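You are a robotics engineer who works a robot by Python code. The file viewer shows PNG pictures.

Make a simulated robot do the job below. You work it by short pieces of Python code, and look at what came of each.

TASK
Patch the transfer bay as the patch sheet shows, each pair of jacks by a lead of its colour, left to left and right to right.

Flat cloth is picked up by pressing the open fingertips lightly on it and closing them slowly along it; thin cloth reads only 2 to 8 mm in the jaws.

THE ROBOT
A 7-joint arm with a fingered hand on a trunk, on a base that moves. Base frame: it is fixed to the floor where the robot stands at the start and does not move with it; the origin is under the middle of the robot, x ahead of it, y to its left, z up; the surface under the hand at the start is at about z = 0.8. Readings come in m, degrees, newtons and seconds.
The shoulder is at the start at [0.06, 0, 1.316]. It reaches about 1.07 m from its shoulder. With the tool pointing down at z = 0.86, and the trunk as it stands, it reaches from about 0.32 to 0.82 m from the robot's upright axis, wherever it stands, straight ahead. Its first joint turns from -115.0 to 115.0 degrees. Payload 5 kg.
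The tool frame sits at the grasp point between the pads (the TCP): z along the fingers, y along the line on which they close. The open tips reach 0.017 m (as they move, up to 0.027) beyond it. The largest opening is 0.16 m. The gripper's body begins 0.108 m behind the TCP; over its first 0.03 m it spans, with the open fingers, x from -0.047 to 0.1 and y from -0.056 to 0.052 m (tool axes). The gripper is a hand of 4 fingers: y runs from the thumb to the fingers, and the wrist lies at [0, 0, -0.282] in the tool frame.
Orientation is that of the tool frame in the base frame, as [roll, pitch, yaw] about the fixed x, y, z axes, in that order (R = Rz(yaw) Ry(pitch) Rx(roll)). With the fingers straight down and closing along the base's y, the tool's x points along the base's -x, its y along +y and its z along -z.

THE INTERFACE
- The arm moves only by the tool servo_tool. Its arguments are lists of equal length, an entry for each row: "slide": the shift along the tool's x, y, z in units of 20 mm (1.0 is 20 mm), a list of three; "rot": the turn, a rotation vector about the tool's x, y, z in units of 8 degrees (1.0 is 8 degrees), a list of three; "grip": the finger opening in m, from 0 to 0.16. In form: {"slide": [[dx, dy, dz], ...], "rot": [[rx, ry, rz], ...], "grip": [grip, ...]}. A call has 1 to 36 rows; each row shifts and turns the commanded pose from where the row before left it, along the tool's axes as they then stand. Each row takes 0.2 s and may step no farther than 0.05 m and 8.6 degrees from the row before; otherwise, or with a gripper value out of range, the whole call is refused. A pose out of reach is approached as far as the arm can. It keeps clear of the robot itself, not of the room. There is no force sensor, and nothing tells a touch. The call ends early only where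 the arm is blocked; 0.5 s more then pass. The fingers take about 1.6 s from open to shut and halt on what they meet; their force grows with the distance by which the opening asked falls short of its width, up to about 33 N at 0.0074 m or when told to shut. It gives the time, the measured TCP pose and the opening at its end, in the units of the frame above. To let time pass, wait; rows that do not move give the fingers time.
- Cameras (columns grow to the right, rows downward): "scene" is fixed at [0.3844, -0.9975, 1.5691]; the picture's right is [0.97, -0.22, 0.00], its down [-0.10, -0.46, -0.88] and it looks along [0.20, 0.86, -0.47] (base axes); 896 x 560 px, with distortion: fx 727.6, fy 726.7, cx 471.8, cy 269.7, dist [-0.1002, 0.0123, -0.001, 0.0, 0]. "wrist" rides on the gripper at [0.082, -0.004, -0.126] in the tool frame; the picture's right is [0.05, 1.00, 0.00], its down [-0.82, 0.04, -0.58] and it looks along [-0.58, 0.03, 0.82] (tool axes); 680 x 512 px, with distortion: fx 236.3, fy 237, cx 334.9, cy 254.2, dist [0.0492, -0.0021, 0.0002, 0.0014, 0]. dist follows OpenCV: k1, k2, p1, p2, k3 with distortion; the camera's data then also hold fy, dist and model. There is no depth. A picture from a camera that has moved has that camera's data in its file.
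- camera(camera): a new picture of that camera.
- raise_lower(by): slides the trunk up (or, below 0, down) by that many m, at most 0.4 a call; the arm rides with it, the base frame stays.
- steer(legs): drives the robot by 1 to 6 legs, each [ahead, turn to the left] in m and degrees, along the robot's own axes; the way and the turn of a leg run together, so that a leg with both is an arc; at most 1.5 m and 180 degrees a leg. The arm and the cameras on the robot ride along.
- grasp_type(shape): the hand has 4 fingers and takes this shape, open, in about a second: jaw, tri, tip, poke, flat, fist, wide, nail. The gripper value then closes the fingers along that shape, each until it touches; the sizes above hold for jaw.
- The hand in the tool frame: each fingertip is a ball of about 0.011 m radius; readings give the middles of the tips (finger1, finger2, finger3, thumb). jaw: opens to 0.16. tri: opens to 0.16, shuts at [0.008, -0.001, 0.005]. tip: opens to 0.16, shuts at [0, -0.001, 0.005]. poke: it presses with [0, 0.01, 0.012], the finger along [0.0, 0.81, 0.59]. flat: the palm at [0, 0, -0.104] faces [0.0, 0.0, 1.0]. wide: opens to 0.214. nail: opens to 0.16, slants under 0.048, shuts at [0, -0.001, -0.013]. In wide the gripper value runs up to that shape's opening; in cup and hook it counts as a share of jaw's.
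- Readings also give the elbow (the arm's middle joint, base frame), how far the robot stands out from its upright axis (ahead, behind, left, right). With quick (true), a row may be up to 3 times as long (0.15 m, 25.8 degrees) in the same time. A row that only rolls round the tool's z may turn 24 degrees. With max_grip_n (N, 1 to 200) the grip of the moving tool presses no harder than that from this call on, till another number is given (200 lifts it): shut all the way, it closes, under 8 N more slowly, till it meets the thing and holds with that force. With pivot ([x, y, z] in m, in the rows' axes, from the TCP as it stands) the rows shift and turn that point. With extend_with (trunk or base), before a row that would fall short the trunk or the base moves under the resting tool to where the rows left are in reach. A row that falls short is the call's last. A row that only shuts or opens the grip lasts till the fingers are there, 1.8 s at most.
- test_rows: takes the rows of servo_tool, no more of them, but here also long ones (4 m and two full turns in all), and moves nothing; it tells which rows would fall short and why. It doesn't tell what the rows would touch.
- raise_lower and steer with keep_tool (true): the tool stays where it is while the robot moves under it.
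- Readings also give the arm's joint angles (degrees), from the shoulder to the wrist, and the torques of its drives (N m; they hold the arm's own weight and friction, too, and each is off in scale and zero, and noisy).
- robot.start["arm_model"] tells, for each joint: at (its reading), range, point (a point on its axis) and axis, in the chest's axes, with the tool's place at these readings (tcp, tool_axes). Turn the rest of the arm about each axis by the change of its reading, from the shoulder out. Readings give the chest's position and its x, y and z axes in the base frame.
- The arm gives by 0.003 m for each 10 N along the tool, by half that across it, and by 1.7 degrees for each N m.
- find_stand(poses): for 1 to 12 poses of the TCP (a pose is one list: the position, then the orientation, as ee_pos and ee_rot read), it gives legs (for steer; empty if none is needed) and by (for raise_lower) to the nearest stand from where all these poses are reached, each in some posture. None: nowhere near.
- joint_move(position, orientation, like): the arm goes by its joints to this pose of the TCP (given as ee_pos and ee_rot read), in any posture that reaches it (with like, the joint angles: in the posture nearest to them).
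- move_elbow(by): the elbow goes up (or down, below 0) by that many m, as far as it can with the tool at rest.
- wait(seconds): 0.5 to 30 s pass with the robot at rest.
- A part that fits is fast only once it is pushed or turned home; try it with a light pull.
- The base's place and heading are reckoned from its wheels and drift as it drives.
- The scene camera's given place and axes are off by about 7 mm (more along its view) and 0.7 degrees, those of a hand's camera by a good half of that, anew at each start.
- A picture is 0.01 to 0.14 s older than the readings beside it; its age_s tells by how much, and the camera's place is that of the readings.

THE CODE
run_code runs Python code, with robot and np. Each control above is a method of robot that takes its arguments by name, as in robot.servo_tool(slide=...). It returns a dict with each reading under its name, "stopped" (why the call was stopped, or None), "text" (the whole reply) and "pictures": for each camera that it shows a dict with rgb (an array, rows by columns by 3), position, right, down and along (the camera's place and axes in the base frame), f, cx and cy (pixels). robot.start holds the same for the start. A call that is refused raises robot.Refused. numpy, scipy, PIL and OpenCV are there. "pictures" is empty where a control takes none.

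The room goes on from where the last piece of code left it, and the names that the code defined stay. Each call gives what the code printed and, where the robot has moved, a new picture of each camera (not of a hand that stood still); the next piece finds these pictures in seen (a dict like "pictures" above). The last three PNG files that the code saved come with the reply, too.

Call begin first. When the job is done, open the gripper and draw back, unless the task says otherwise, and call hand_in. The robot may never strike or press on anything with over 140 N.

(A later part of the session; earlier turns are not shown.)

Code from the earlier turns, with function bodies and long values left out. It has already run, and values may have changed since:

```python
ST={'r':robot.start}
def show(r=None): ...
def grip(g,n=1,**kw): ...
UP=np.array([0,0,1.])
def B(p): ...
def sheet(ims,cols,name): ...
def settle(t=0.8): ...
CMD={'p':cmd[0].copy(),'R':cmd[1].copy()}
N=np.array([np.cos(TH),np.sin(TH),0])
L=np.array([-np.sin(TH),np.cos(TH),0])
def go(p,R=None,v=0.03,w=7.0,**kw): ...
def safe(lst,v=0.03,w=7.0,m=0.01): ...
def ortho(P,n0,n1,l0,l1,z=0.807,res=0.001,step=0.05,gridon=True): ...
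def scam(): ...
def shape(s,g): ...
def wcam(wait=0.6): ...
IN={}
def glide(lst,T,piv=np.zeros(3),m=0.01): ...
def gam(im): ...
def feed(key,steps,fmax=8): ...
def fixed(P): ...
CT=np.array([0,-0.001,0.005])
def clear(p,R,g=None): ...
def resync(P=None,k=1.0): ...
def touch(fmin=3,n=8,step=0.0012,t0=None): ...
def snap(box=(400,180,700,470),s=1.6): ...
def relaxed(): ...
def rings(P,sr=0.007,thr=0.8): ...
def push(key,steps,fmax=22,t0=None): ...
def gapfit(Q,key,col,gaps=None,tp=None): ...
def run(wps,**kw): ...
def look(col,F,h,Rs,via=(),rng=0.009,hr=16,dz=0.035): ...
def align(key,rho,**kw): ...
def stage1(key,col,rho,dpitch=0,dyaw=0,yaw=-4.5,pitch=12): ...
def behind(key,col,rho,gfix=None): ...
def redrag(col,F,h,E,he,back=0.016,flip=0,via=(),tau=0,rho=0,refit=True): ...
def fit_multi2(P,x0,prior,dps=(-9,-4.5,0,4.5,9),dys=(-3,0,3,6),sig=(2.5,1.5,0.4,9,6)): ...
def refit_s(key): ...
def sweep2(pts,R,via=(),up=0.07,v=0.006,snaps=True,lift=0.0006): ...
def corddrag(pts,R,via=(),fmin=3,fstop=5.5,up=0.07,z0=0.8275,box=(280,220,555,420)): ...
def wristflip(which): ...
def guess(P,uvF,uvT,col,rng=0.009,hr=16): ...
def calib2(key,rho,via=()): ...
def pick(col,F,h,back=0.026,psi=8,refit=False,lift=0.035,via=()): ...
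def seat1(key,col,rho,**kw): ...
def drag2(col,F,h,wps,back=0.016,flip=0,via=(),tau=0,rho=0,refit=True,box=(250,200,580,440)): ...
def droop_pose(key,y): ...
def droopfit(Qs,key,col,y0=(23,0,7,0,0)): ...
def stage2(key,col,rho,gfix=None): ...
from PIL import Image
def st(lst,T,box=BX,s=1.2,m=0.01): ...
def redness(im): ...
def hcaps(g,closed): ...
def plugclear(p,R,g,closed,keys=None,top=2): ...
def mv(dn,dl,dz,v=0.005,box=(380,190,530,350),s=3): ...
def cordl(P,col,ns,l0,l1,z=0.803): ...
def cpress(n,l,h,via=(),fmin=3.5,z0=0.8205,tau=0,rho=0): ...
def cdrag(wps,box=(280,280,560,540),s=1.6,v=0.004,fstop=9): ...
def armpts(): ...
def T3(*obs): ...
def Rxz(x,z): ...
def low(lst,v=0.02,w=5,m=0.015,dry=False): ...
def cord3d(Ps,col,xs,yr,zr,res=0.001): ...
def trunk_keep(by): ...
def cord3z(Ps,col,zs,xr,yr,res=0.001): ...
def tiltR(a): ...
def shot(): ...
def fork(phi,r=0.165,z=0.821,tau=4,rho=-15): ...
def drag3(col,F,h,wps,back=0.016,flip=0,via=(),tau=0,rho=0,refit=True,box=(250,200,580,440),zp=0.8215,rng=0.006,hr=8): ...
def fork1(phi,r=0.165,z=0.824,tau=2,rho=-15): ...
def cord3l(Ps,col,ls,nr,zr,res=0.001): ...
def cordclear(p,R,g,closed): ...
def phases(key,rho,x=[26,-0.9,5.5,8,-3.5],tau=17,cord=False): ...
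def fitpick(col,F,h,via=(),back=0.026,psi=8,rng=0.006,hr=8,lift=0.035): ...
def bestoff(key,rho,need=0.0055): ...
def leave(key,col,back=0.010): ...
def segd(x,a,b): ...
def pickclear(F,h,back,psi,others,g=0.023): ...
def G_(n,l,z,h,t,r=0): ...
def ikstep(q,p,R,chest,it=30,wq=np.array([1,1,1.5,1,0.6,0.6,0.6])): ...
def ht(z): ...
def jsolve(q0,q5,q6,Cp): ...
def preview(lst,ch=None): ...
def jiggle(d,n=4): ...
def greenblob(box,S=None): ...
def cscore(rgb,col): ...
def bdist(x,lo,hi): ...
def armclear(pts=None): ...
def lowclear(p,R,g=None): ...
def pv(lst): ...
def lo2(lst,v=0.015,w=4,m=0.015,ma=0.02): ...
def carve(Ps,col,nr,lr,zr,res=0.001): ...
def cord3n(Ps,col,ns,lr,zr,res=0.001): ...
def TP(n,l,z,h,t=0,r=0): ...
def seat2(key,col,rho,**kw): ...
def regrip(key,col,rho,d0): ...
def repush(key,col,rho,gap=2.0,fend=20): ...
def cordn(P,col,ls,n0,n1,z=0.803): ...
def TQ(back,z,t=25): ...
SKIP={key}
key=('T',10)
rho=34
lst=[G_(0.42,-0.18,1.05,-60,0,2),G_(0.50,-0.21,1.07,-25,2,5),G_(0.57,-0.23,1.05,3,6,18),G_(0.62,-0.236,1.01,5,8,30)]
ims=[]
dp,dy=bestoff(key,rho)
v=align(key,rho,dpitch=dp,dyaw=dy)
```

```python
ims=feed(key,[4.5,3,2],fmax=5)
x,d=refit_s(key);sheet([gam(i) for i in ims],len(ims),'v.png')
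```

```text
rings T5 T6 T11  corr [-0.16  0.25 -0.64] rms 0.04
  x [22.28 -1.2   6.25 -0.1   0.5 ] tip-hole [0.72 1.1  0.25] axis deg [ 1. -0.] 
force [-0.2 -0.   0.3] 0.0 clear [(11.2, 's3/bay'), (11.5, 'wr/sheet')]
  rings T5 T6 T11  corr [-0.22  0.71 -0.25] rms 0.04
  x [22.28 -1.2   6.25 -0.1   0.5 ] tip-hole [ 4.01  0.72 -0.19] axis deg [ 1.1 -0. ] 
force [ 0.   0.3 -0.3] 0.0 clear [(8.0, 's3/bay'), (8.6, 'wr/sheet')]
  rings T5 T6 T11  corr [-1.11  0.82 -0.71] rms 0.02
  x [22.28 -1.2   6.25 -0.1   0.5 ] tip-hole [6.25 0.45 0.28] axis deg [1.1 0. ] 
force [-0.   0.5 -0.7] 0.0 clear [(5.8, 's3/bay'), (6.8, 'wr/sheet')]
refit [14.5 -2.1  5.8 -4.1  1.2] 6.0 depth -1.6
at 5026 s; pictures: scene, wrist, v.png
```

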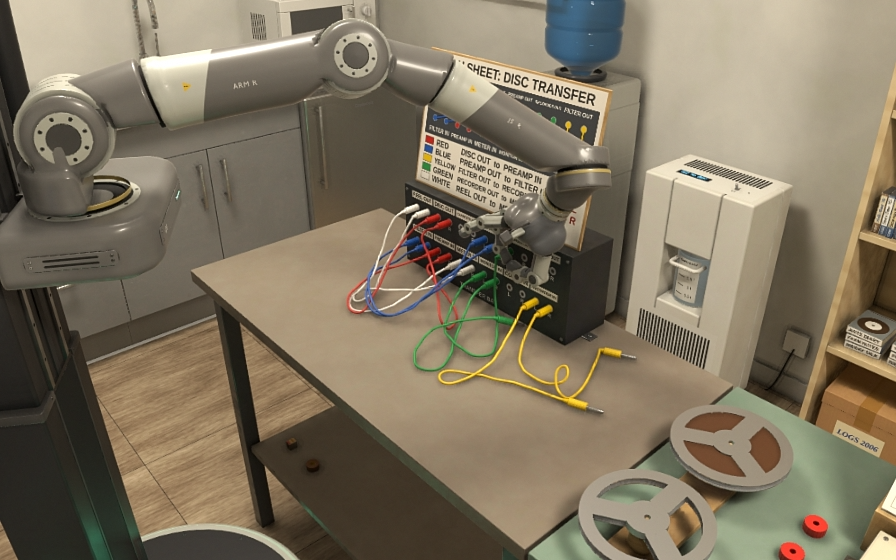

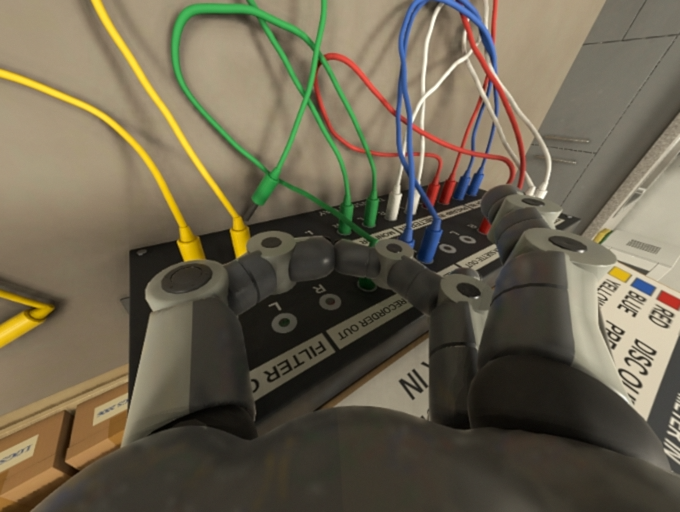

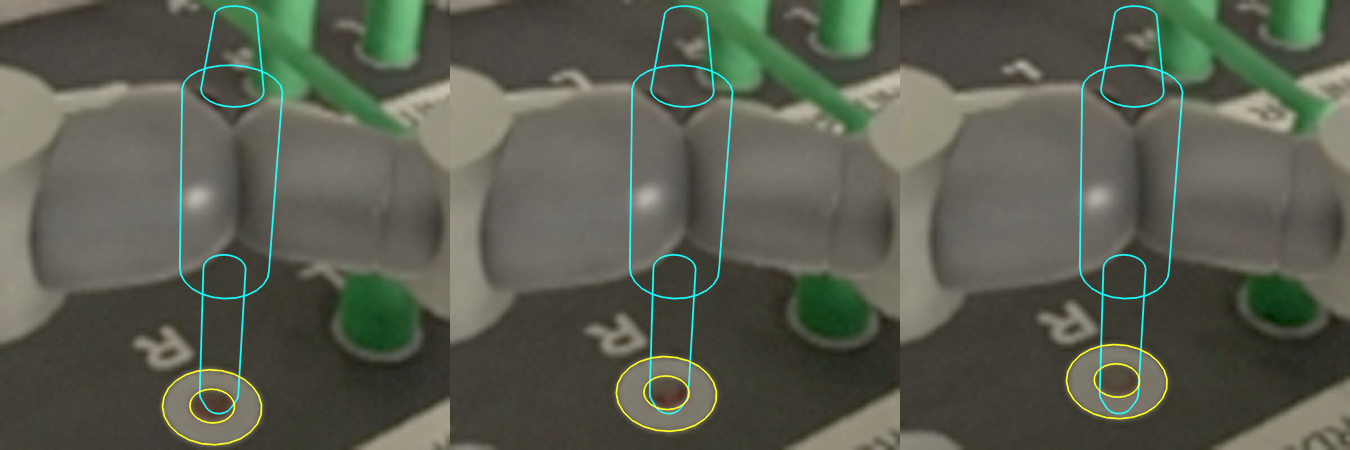

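```python
SKIP.clear()
go(CMD['p']-N*0.015,v=0.005);grip(0.019,max_grip_n=200);Rk=CMD['R']
go(CMD['p']-N*0.008-Rk[:,2]*0.03,v=0.01);go(CMD['p']-N*0.01+UP*0.03-L*0.01,v=0.01)
safe([G_(0.62,-0.26,1.05,0,0,0)],v=0.02);P=wcam(0.6);resync(P,0.9);S=scam()
a=ortho(P,0.42,0.78,-0.55,-0.05,res=0.0006);b=ortho(S,0.42,0.78,-0.55,-0.05,res=0.0006)
sheet([a,b],2,'a.png');Image.fromarray(snap((400,230,660,430),4)).save('b.png')
```

```text
at 5033 s; pictures: scene, wrist, a.png, b.png
```

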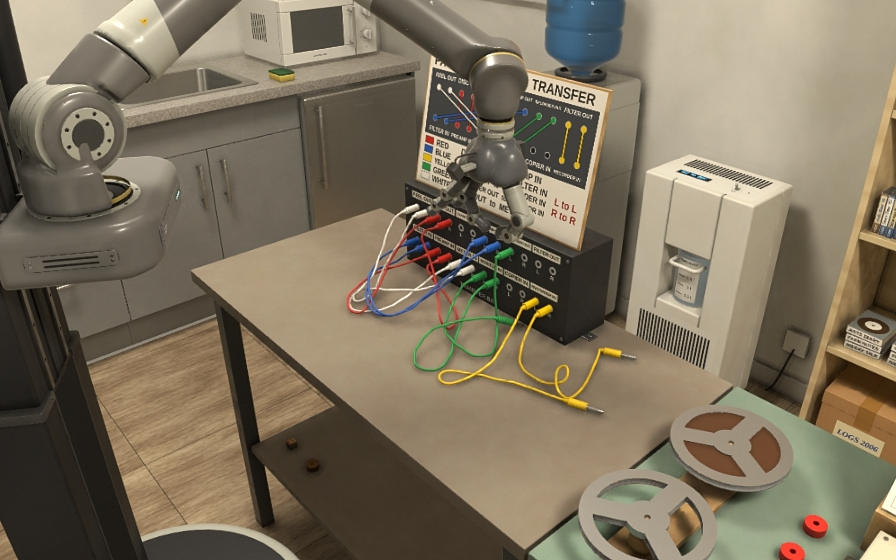

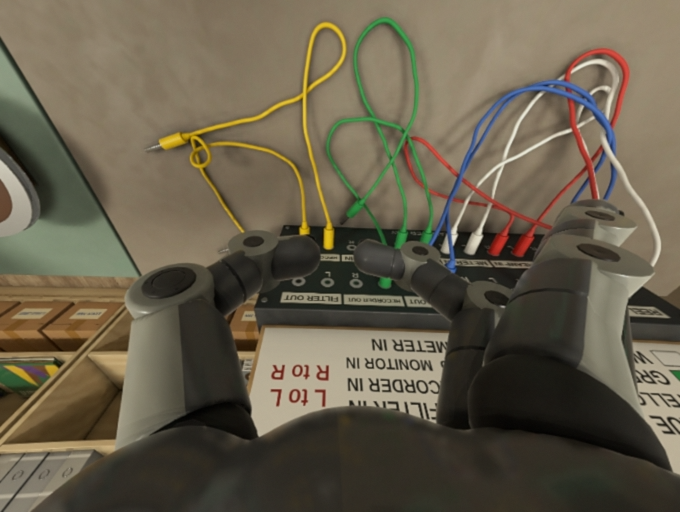

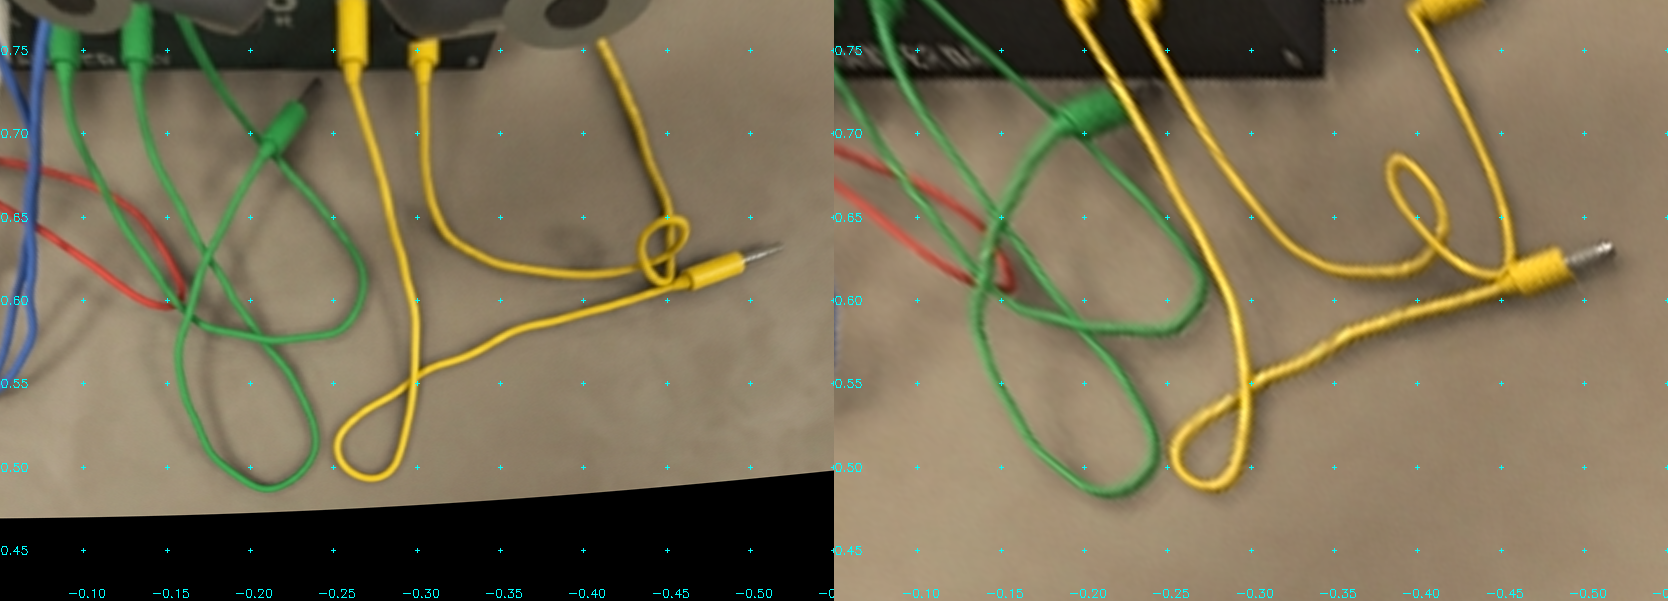

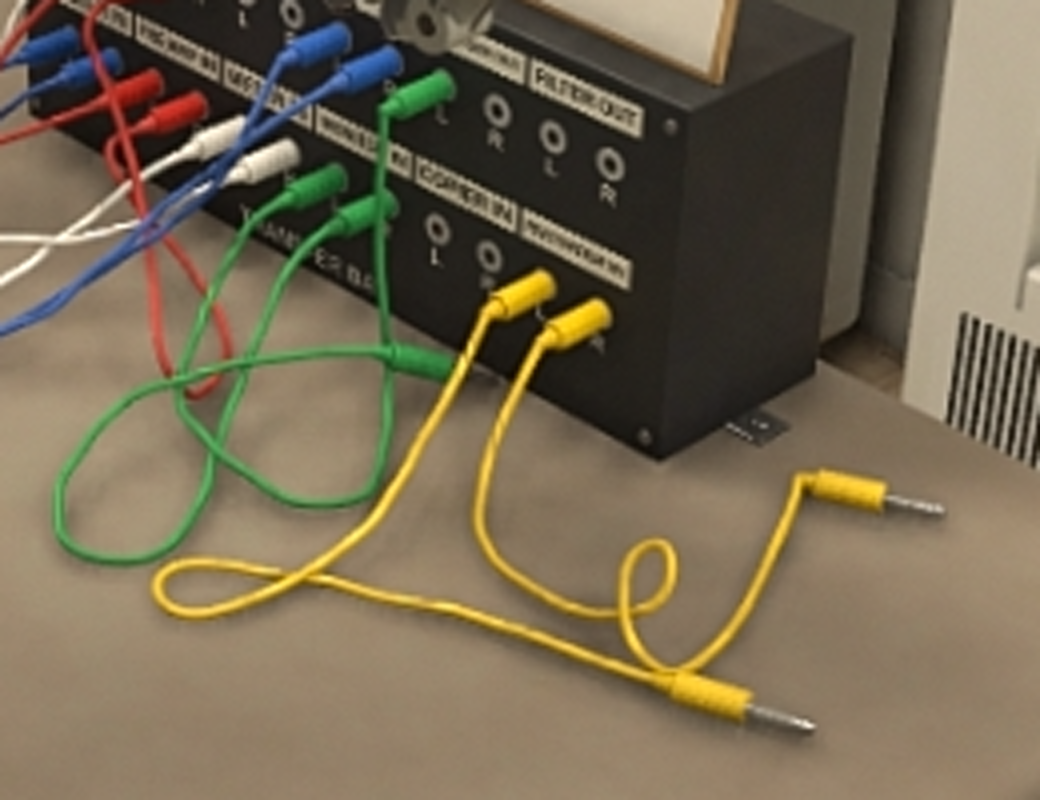

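```python
P0=P
safe([G_(0.60,-0.10,1.02,0,0,0)],v=0.02);P1=wcam(0.6)
safe([G_(0.62,-0.33,1.00,0,0,0)],v=0.02);P2=wcam(0.6);S=scam()
print(cord3n([P0,P1,P2,S],'green',np.arange(0.50,0.58,0.015),(-0.20,-0.14),(0.80,0.88)))
print(cord3n([P0,P1,P2,S],'green',np.arange(0.595,0.69,0.015),(-0.215,-0.16),(0.828,0.88)))
print(cord3n([P0,P1,P2,S],'green',np.arange(0.50,0.58,0.015),(-0.26,-0.205),(0.80,0.88)))
sheet([P1['rgb'],P2['rgb']],2,'a.png')
```

```text
[[ 0.5   -0.185  0.81   1.087]
 [ 0.515 -0.175  0.818  1.077]
 [ 0.53  -0.169  0.821  1.054]
 [ 0.545 -0.164  0.824  1.036]
 [ 0.56  -0.163  0.829  1.044]
 [ 0.575 -0.165  0.831  1.04 ]]
[[ 0.595 -0.162  0.828  1.087]
 [ 0.61  -0.177  0.834  1.035]
 [ 0.625 -0.177  0.83   1.119]
 [ 0.64  -0.169  0.84   1.016]
 [ 0.655 -0.162  0.849  1.016]
 [ 0.67  -0.207  0.832  1.033]
 [ 0.685 -0.215  0.828  1.15 ]]
[[ 0.5   -0.232  0.802  1.064]
 [ 0.515 -0.238  0.803  1.047]
 [ 0.53  -0.235  0.804  1.08 ]
 [ 0.545 -0.228  0.806  1.076]
 [ 0.56  -0.22   0.809  1.096]
 [ 0.575 -0.209  0.815  1.145]]
at 5039 s; pictures: scene, wrist, a.png
```

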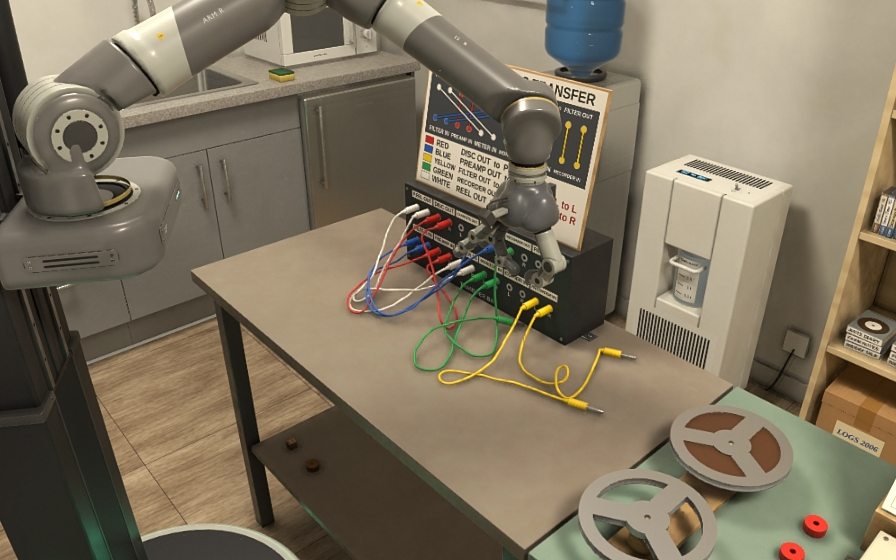

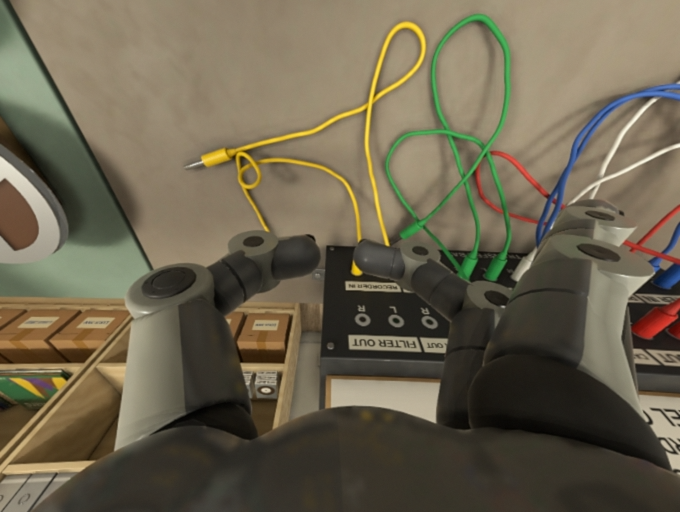

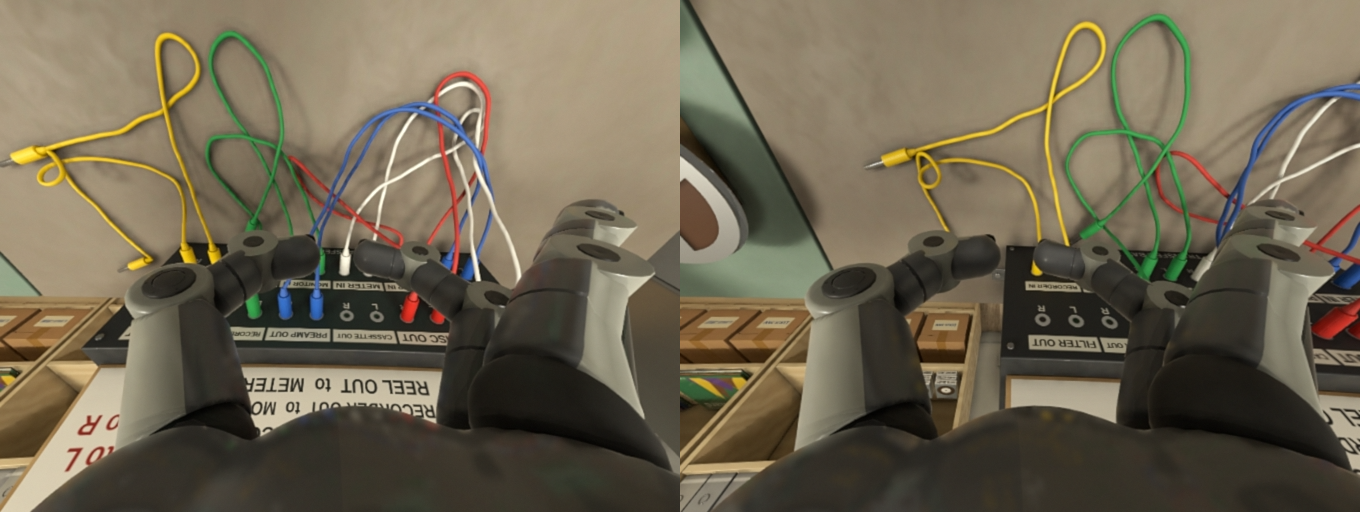

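```python
shape('tip',0.026)
hh=188
lst=[TP(0.55,-0.22,1.03,60),TP(0.54,-0.19,1.02,130),TP(0.543,-0.167,0.96,hh),TP(0.543,-0.167,0.88,hh)]
preview(lst+[TP(0.543,-0.167,0.815,hh),TP(0.50,-0.19,0.92,hh),TP(0.40,-0.30,0.90,205),TP(0.39,-0.42,0.87,210),TP(0.40,-0.52,0.86,210)])
safe(lst,v=0.03);P=wcam(0.6);resync(P,0.9);S=scam()
print(cord3n([P0,P1,P2,P,S],'green',np.arange(0.53,0.57,0.015),(-0.20,-0.14),(0.80,0.88)))
Image.fromarray(snap((340,200,600,420),4)).save('b.png')
```

```text
[ -40.   42.  -40.  106. -129.  -53.   -5.] elbow [ 0.33 -0.01  1.57] wrist [ 0.55 -0.22  1.32]
   [ -40.   39.  -35.  110. -134.  -48.  -72.] elbow [ 0.32 -0.01  1.58] wrist [ 0.54 -0.19  1.31]
   [ -38.   45.  -29.  110. -133.  -41. -132.] elbow [ 0.35 -0.01  1.55] wrist [ 0.54 -0.17  1.25]
   [ -35.   54.  -26.  107. -125.  -34. -141.] elbow [ 0.39 -0.01  1.5 ] wrist [ 0.54 -0.17  1.17]
   [ -33.   63.  -23.  103. -119.  -30. -148.] elbow [ 0.41 -0.02  1.44] wrist [ 0.54 -0.17  1.1 ]
   [ -33.   47.  -27.  115. -127.  -33. -146.] elbow [ 0.36 -0.03  1.54] wrist [ 0.5  -0.19  1.21]
   [ -16.   47.  -27.  120. -120.  -28. -191.] elbow [ 0.35 -0.12  1.54] wrist [ 0.4  -0.3   1.19]
   [  -4.   57.  -28.  105. -121.  -36. -199.] elbow [ 0.35 -0.2   1.48] wrist [ 0.39 -0.42  1.16]
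   [   4.   65.  -30.   87. -124.  -47. -192.] elbow [ 0.34 -0.25  1.43] wrist [ 0.4  -0.52  1.15]
every row is in reach
[[ 0.53  -0.169  0.82   1.05 ]
 [ 0.545 -0.164  0.824  1.012]
 [ 0.56  -0.163  0.829  1.035]]
at 5051 s; pictures: scene, wrist, b.png
```

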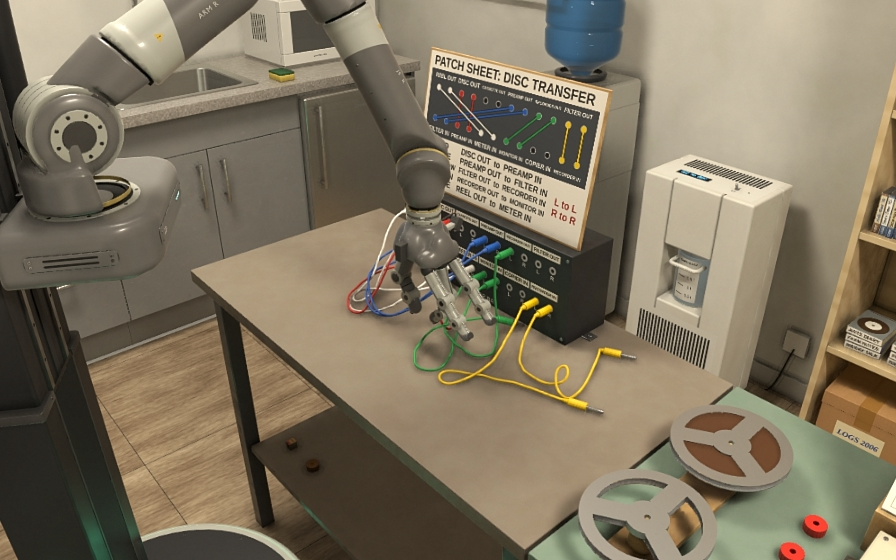

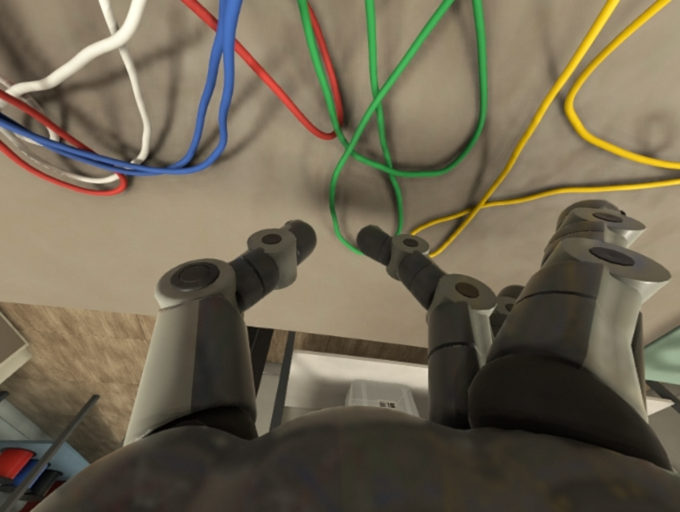

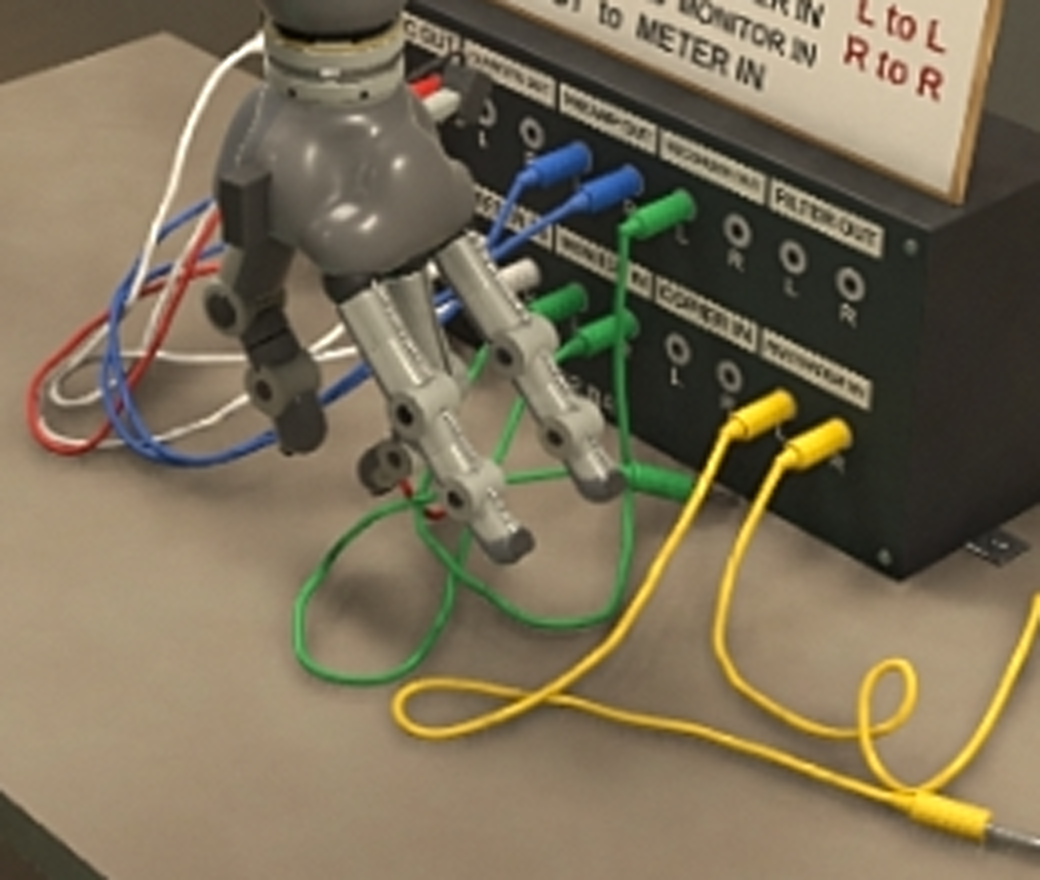

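```python
safe([TP(0.543,-0.167,1.0,hh),TP(0.52,-0.22,1.08,120),TP(0.52,-0.25,1.10,40),TP(0.52,-0.25,1.10,-30)],v=0.03);show()
```

```text
t 5058.7 p [0.5769, 0.0405, 1.1062] [179.8, 0.0, 179.6] g 0.0253 q [-52.8, 45.1, -65.0, 107.4, -112.5, -70.7, 77.5]
at 5059 s; pictures: scene, wrist
```

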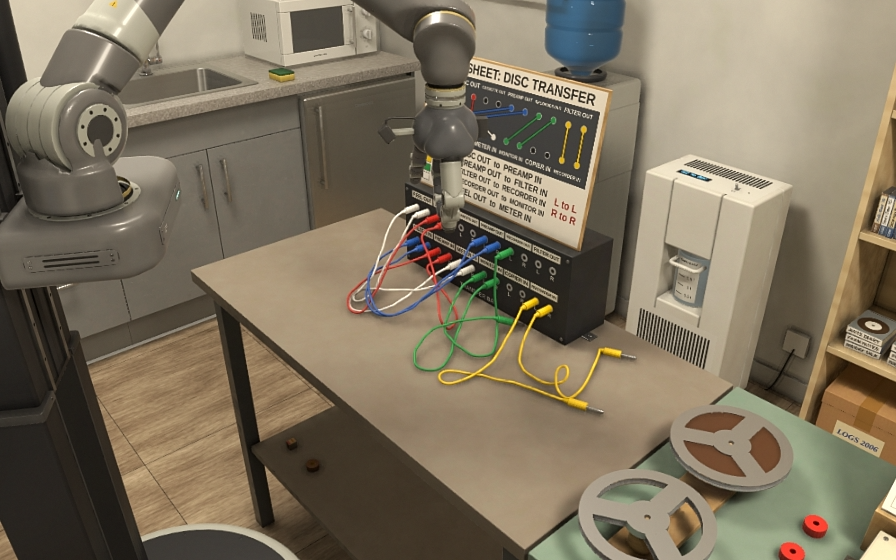

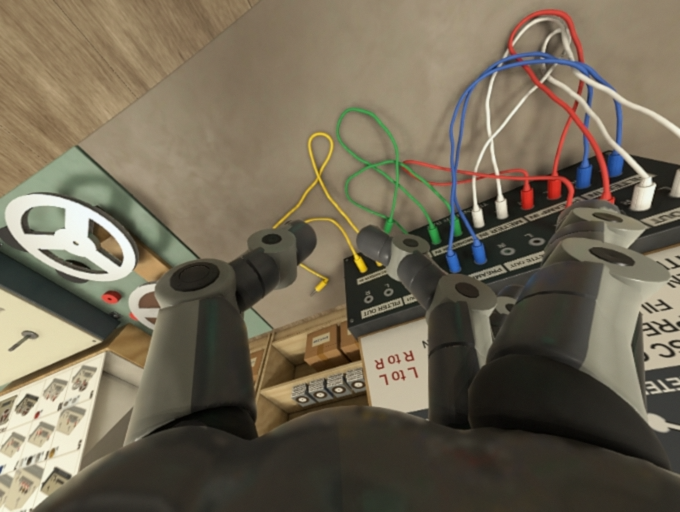

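```python
wristflip('pos')
hh=-172
lst=[TP(0.50,-0.19,1.05,-70),TP(0.54,-0.18,1.02,-130),TP(0.543,-0.167,0.96,hh),TP(0.543,-0.167,0.88,hh)]
preview(lst+[TP(0.543,-0.167,0.815,hh),TP(0.57,-0.19,0.95,-150),TP(0.55,-0.21,1.05,-100),TP(0.49,-0.29,1.05,-20),TP(0.45,-0.40,1.0,30),TP(0.45,-0.52,0.92,50)])
```

```text
t 5066.5 p [0.4977, 0.0764, 1.0795] [-179.8, -0.2, -150.5] g 0.0253 q [-1.0, 20.7, 10.2, 121.8, -17.7, 44.2, -115.4]
   [ -5.  27.   6. 117. -15.  43. -47.] elbow [ 0.24 -0.11  1.63] wrist [ 0.5  -0.19  1.34]
   [-11.  34.   2. 110. -12.  42.  13.] elbow [ 0.29 -0.11  1.6 ] wrist [ 0.54 -0.18  1.31]
   [-15.  40.  -2. 110.  -7.  34.  56.] elbow [ 0.32 -0.1   1.57] wrist [ 0.54 -0.17  1.25]
   [-15.  51.  -1. 107.  -4.  26.  57.] elbow [ 0.37 -0.11  1.52] wrist [ 0.54 -0.17  1.17]
   [-15.  59.  -1. 103.  -2.  21.  58.] elbow [ 0.39 -0.12  1.46] wrist [ 0.54 -0.17  1.1 ]
   [-12.  44.   1. 103. -11.  37.  34.] elbow [ 0.34 -0.12  1.55] wrist [ 0.57 -0.19  1.24]
   [ -6.  32.   5. 106. -17.  48. -19.] elbow [ 0.27 -0.12  1.61] wrist [ 0.55 -0.21  1.34]
   [   8.   30.    9.  110.  -19.   46. -107.] elbow [ 0.24 -0.17  1.61] wrist [ 0.49 -0.29  1.34]
   [  21.   39.   10.  104.  -22.   44. -166.] elbow [ 0.23 -0.24  1.57] wrist [ 0.45 -0.4   1.29]
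   [  28.   57.   10.   83.  -25.   48. -195.] elbow [ 0.24 -0.32  1.48] wrist [ 0.45 -0.52  1.21]
every row is in reach
at 5067 s; pictures: scene, wrist
```

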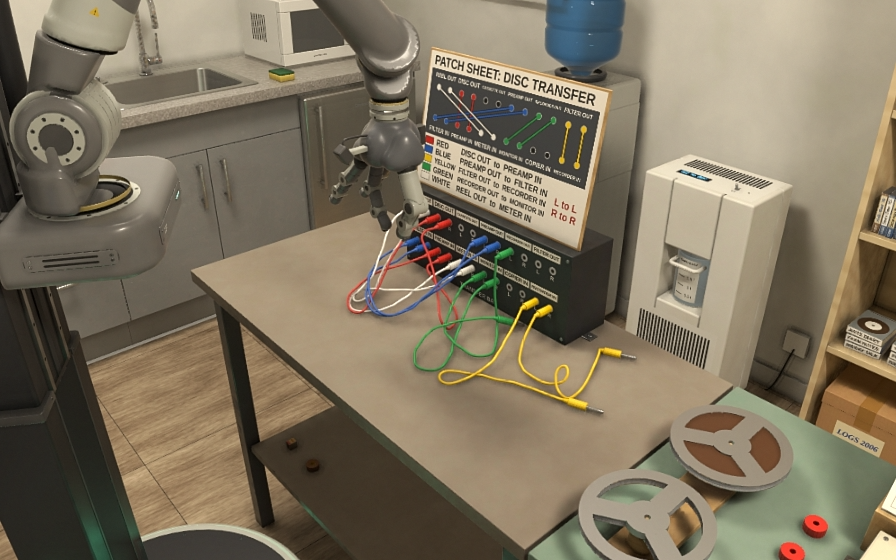

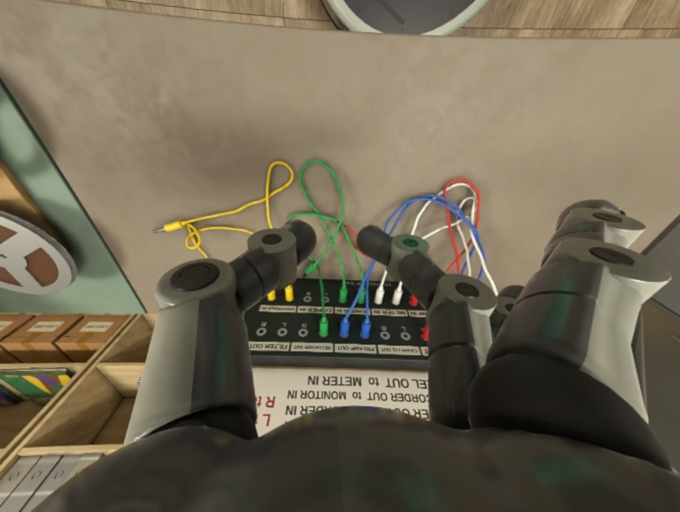

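```python
safe(lst,v=0.03);P=wcam(0.6);resync(P,0.9)
go(*TP(0.545,-0.165,0.835,hh),v=0.01);resync(None,0.7);go(*TP(0.545,-0.165,0.820,hh),v=0.005)
print(touch(fmin=2,n=7));P=wcam(0.5);show()
Image.fromarray(snap((340,220,600,420),4)).save('b.png')
```

```text
z 0.8238 0.823 [ 0.7 -0.  -0.7]
  z 0.8226 0.8226 [ 0.3  0.1 -0.3]
  z 0.8214 0.8215 [ 0.6  0.1 -0.4]
  z 0.8202 0.8199 [ 0.3  0.1 -0.2]
  z 0.819 0.8195 [ 0.7 -0.1  0.2]
  z 0.8178 0.8198 [-0.3 -0.1  3. ]
True
t 5087.2 p [0.5555, 0.1273, 0.8195] [-179.9, 0.0, 37.5] g 0.0264 q [-27.7, 60.9, -15.8, 102.7, 32.9, 25.7, 28.6]
at 5087 s; pictures: scene, wrist, b.png
```

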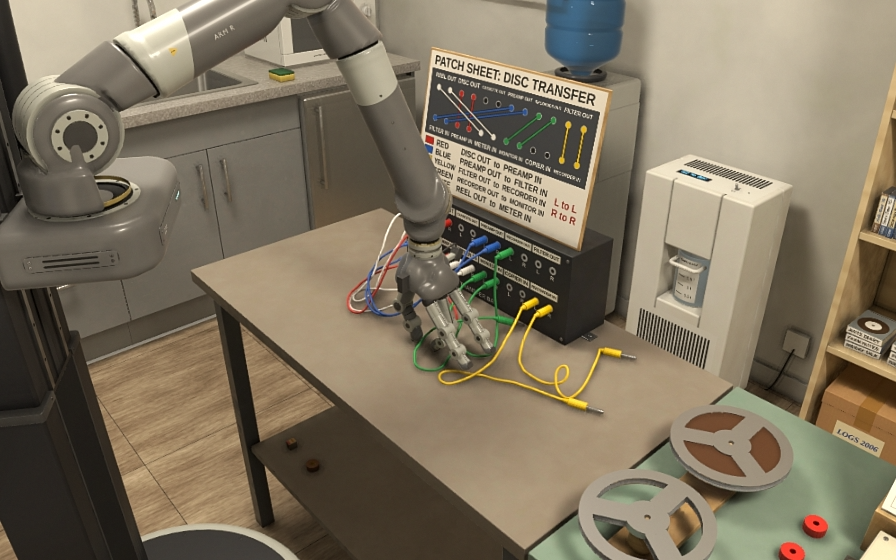

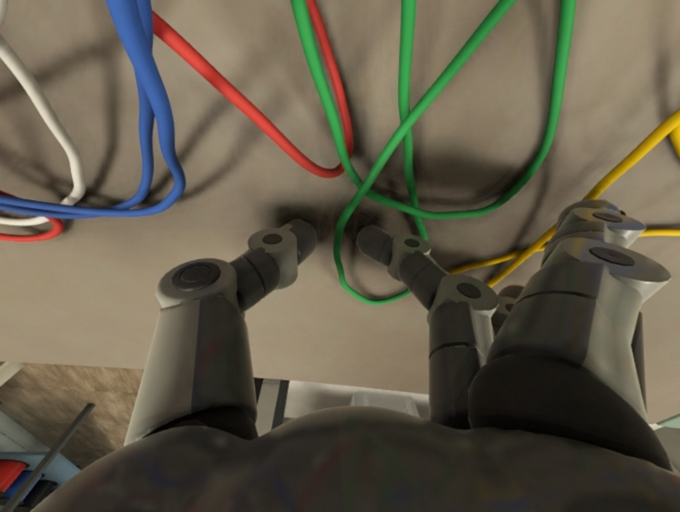

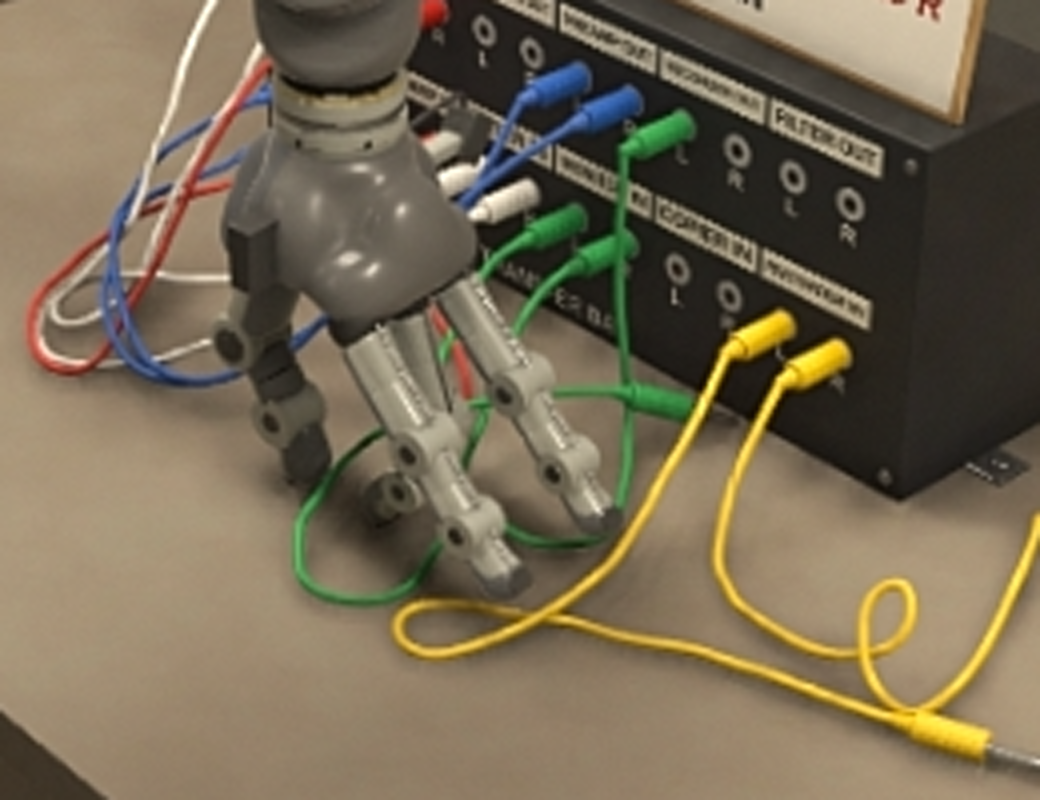

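```python
go(CMD['p']+UP*0.0025,v=0.003);grip(0.0,max_grip_n=15);settle(0.5);print(ST['r']['grip_width'])
BX=(340,140,660,460);ims=[]
def sg(lst,T,box=None,s=1.4,m=0.01):
    glide(lst,T,m=m);ims.append(snap(box or BX,s));print('w',ST['r']['grip_width'],B(CMD['p']+CMD['R']@CT).round(3))
go(*TP(0.548,-0.168,0.84,hh),v=0.008);ims.append(snap(BX,1.4))
sg([TP(0.56,-0.18,0.90,-165)],2.5)
sg([TP(0.57,-0.19,0.97,-150)],2.5)
sheet(ims,3,'v.png')
```

```text
0.0003
w 0.0003 [ 0.56 -0.18  0.9 ]
w 0.0003 [ 0.57 -0.19  0.97]
at 5097 s; pictures: scene, wrist, v.png
```

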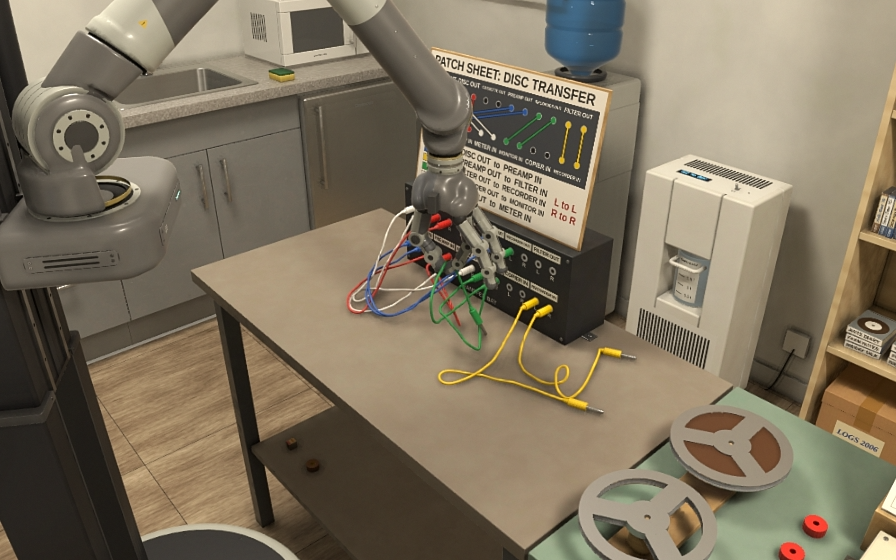

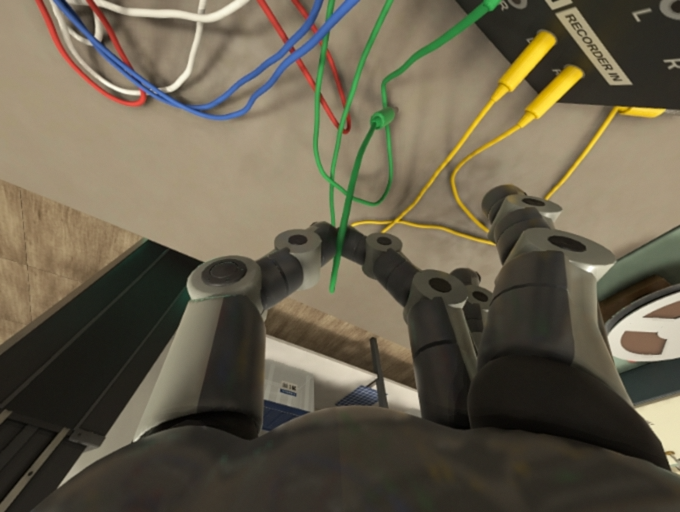

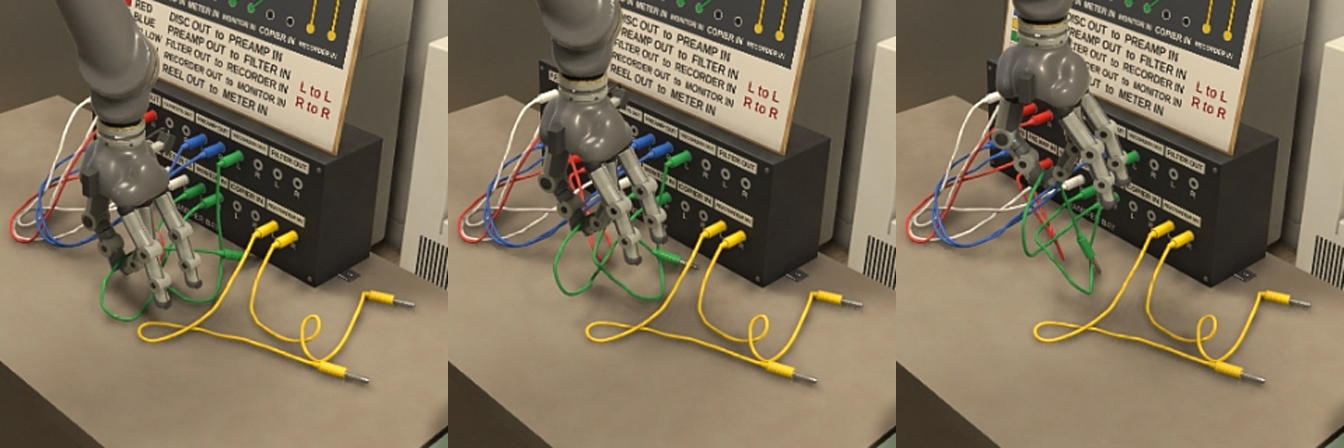

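```python
ims=[];BX=(360,170,680,500)
sg([TP(0.56,-0.21,1.04,-115)],3)
sg([TP(0.52,-0.27,1.05,-55)],3)
sg([TP(0.48,-0.34,1.04,5)],3)
sg([TP(0.455,-0.41,1.01,35)],3)
sheet(ims,4,'v.png')
```

```text
w 0.0003 [ 0.56 -0.21  1.04]
w 0.0003 [ 0.52 -0.27  1.05]
w 0.0003 [ 0.48 -0.34  1.04]
w 0.0003 [ 0.455 -0.41   1.01 ]
at 5112 s; pictures: scene, wrist, v.png
```

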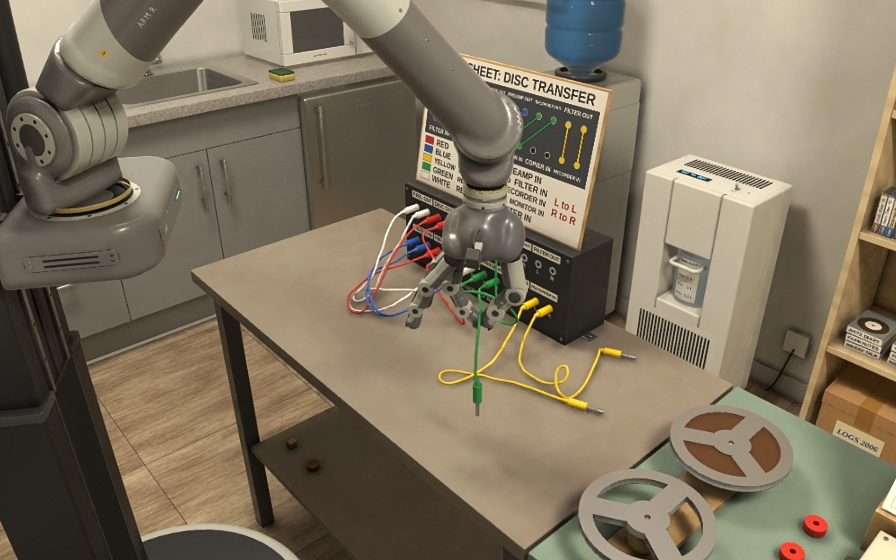

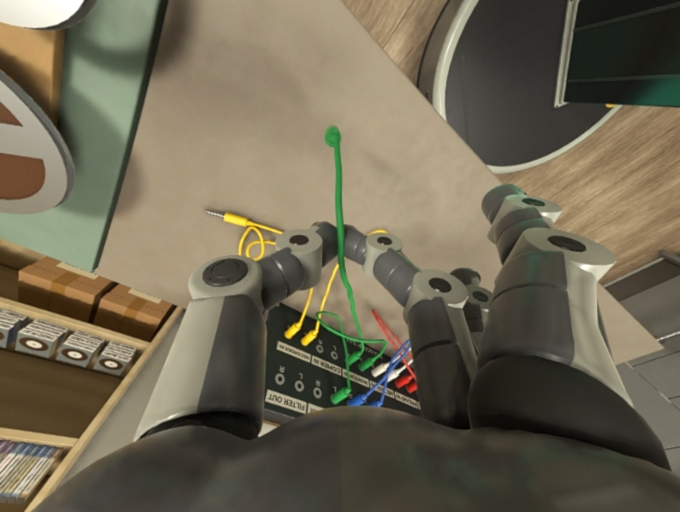

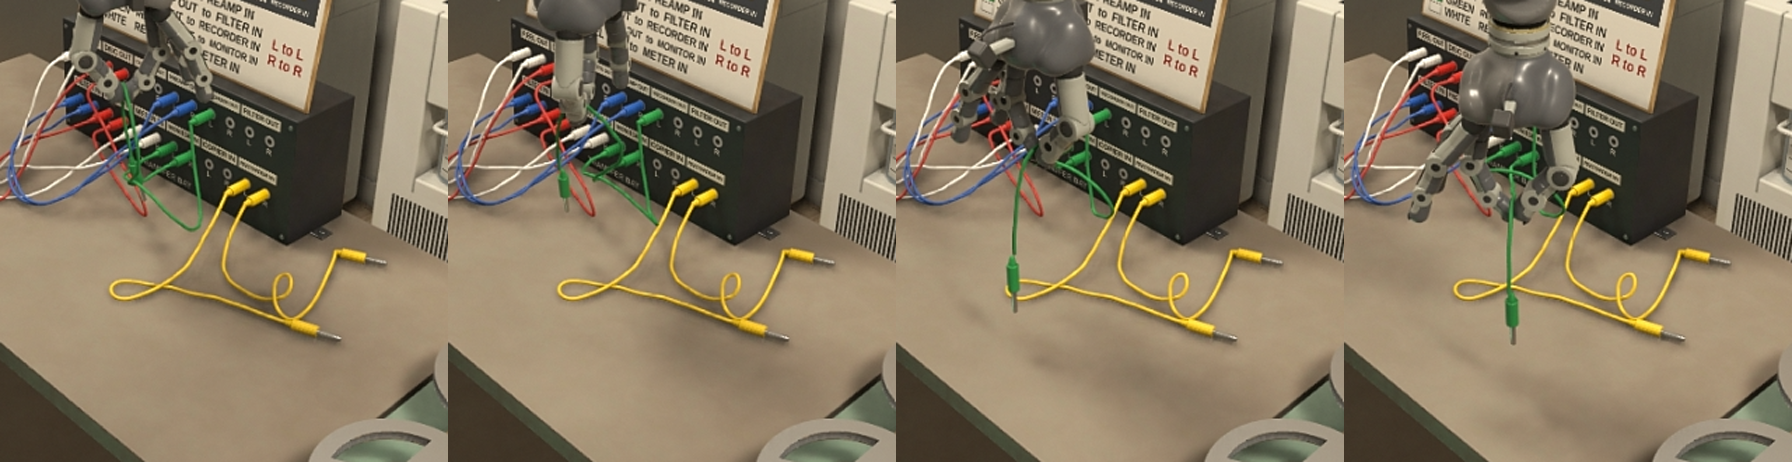

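```python
P=wcam(0.5);S=scam();X=T3((P,(332,135)),(S,(478,392)));X2=T3((P,(331,138)),(S,(478,415)))
ims=[];BX=(400,220,680,520)
sg([TP(0.465,-0.455,0.975,48)],3)
P=wcam(0.5);S=scam()
```

```text
[ 0.582 -0.173  0.912] [ 0.421 -0.438  0.912] [array([-0.2,  0. ]), array([-0.1,  0. ])]
[ 0.586 -0.163  0.86 ] [ 0.429 -0.432  0.86 ] [array([ 0.8, -0.2]), array([ 0.6, -0. ])]
w 0.0003 [ 0.465 -0.455  0.975]
at 5120 s; pictures: scene, wrist
```

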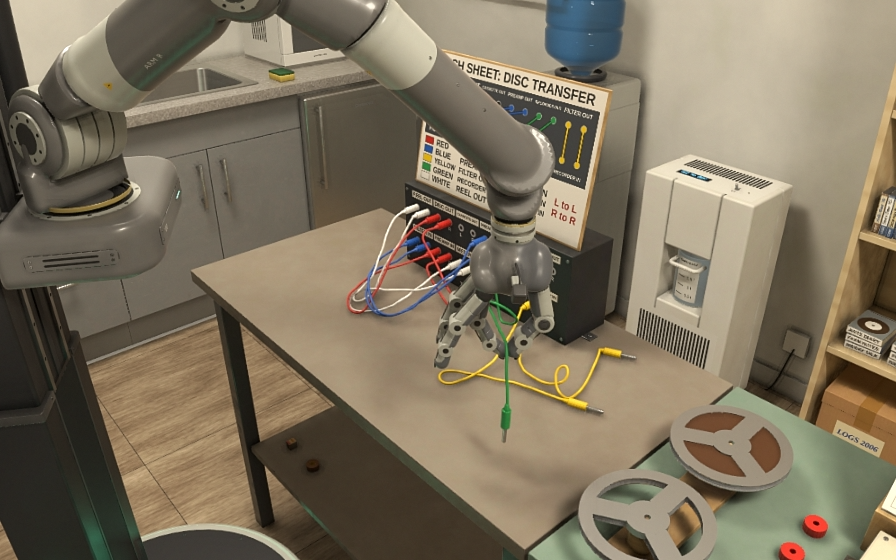

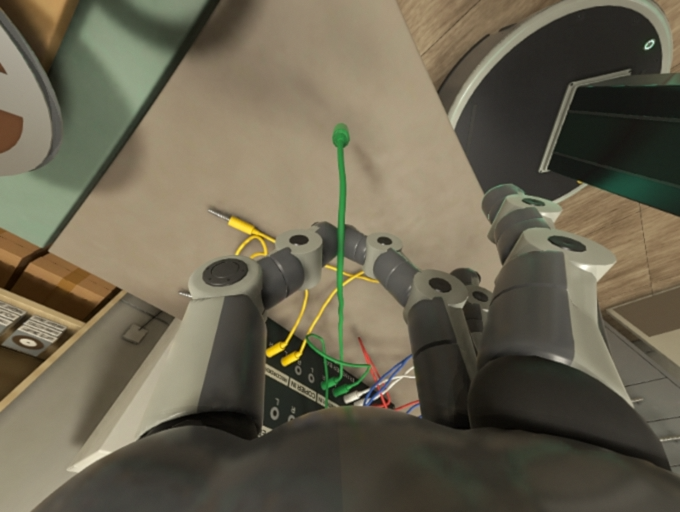

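```python
ims=[]
sg([TP(0.463,-0.48,0.94,52)],3)
P=wcam(0.5);S=scam();sheet(ims,1,'v.png')
```

```text
w 0.0003 [ 0.463 -0.48   0.94 ]
at 5124 s; pictures: scene, wrist, v.png
```

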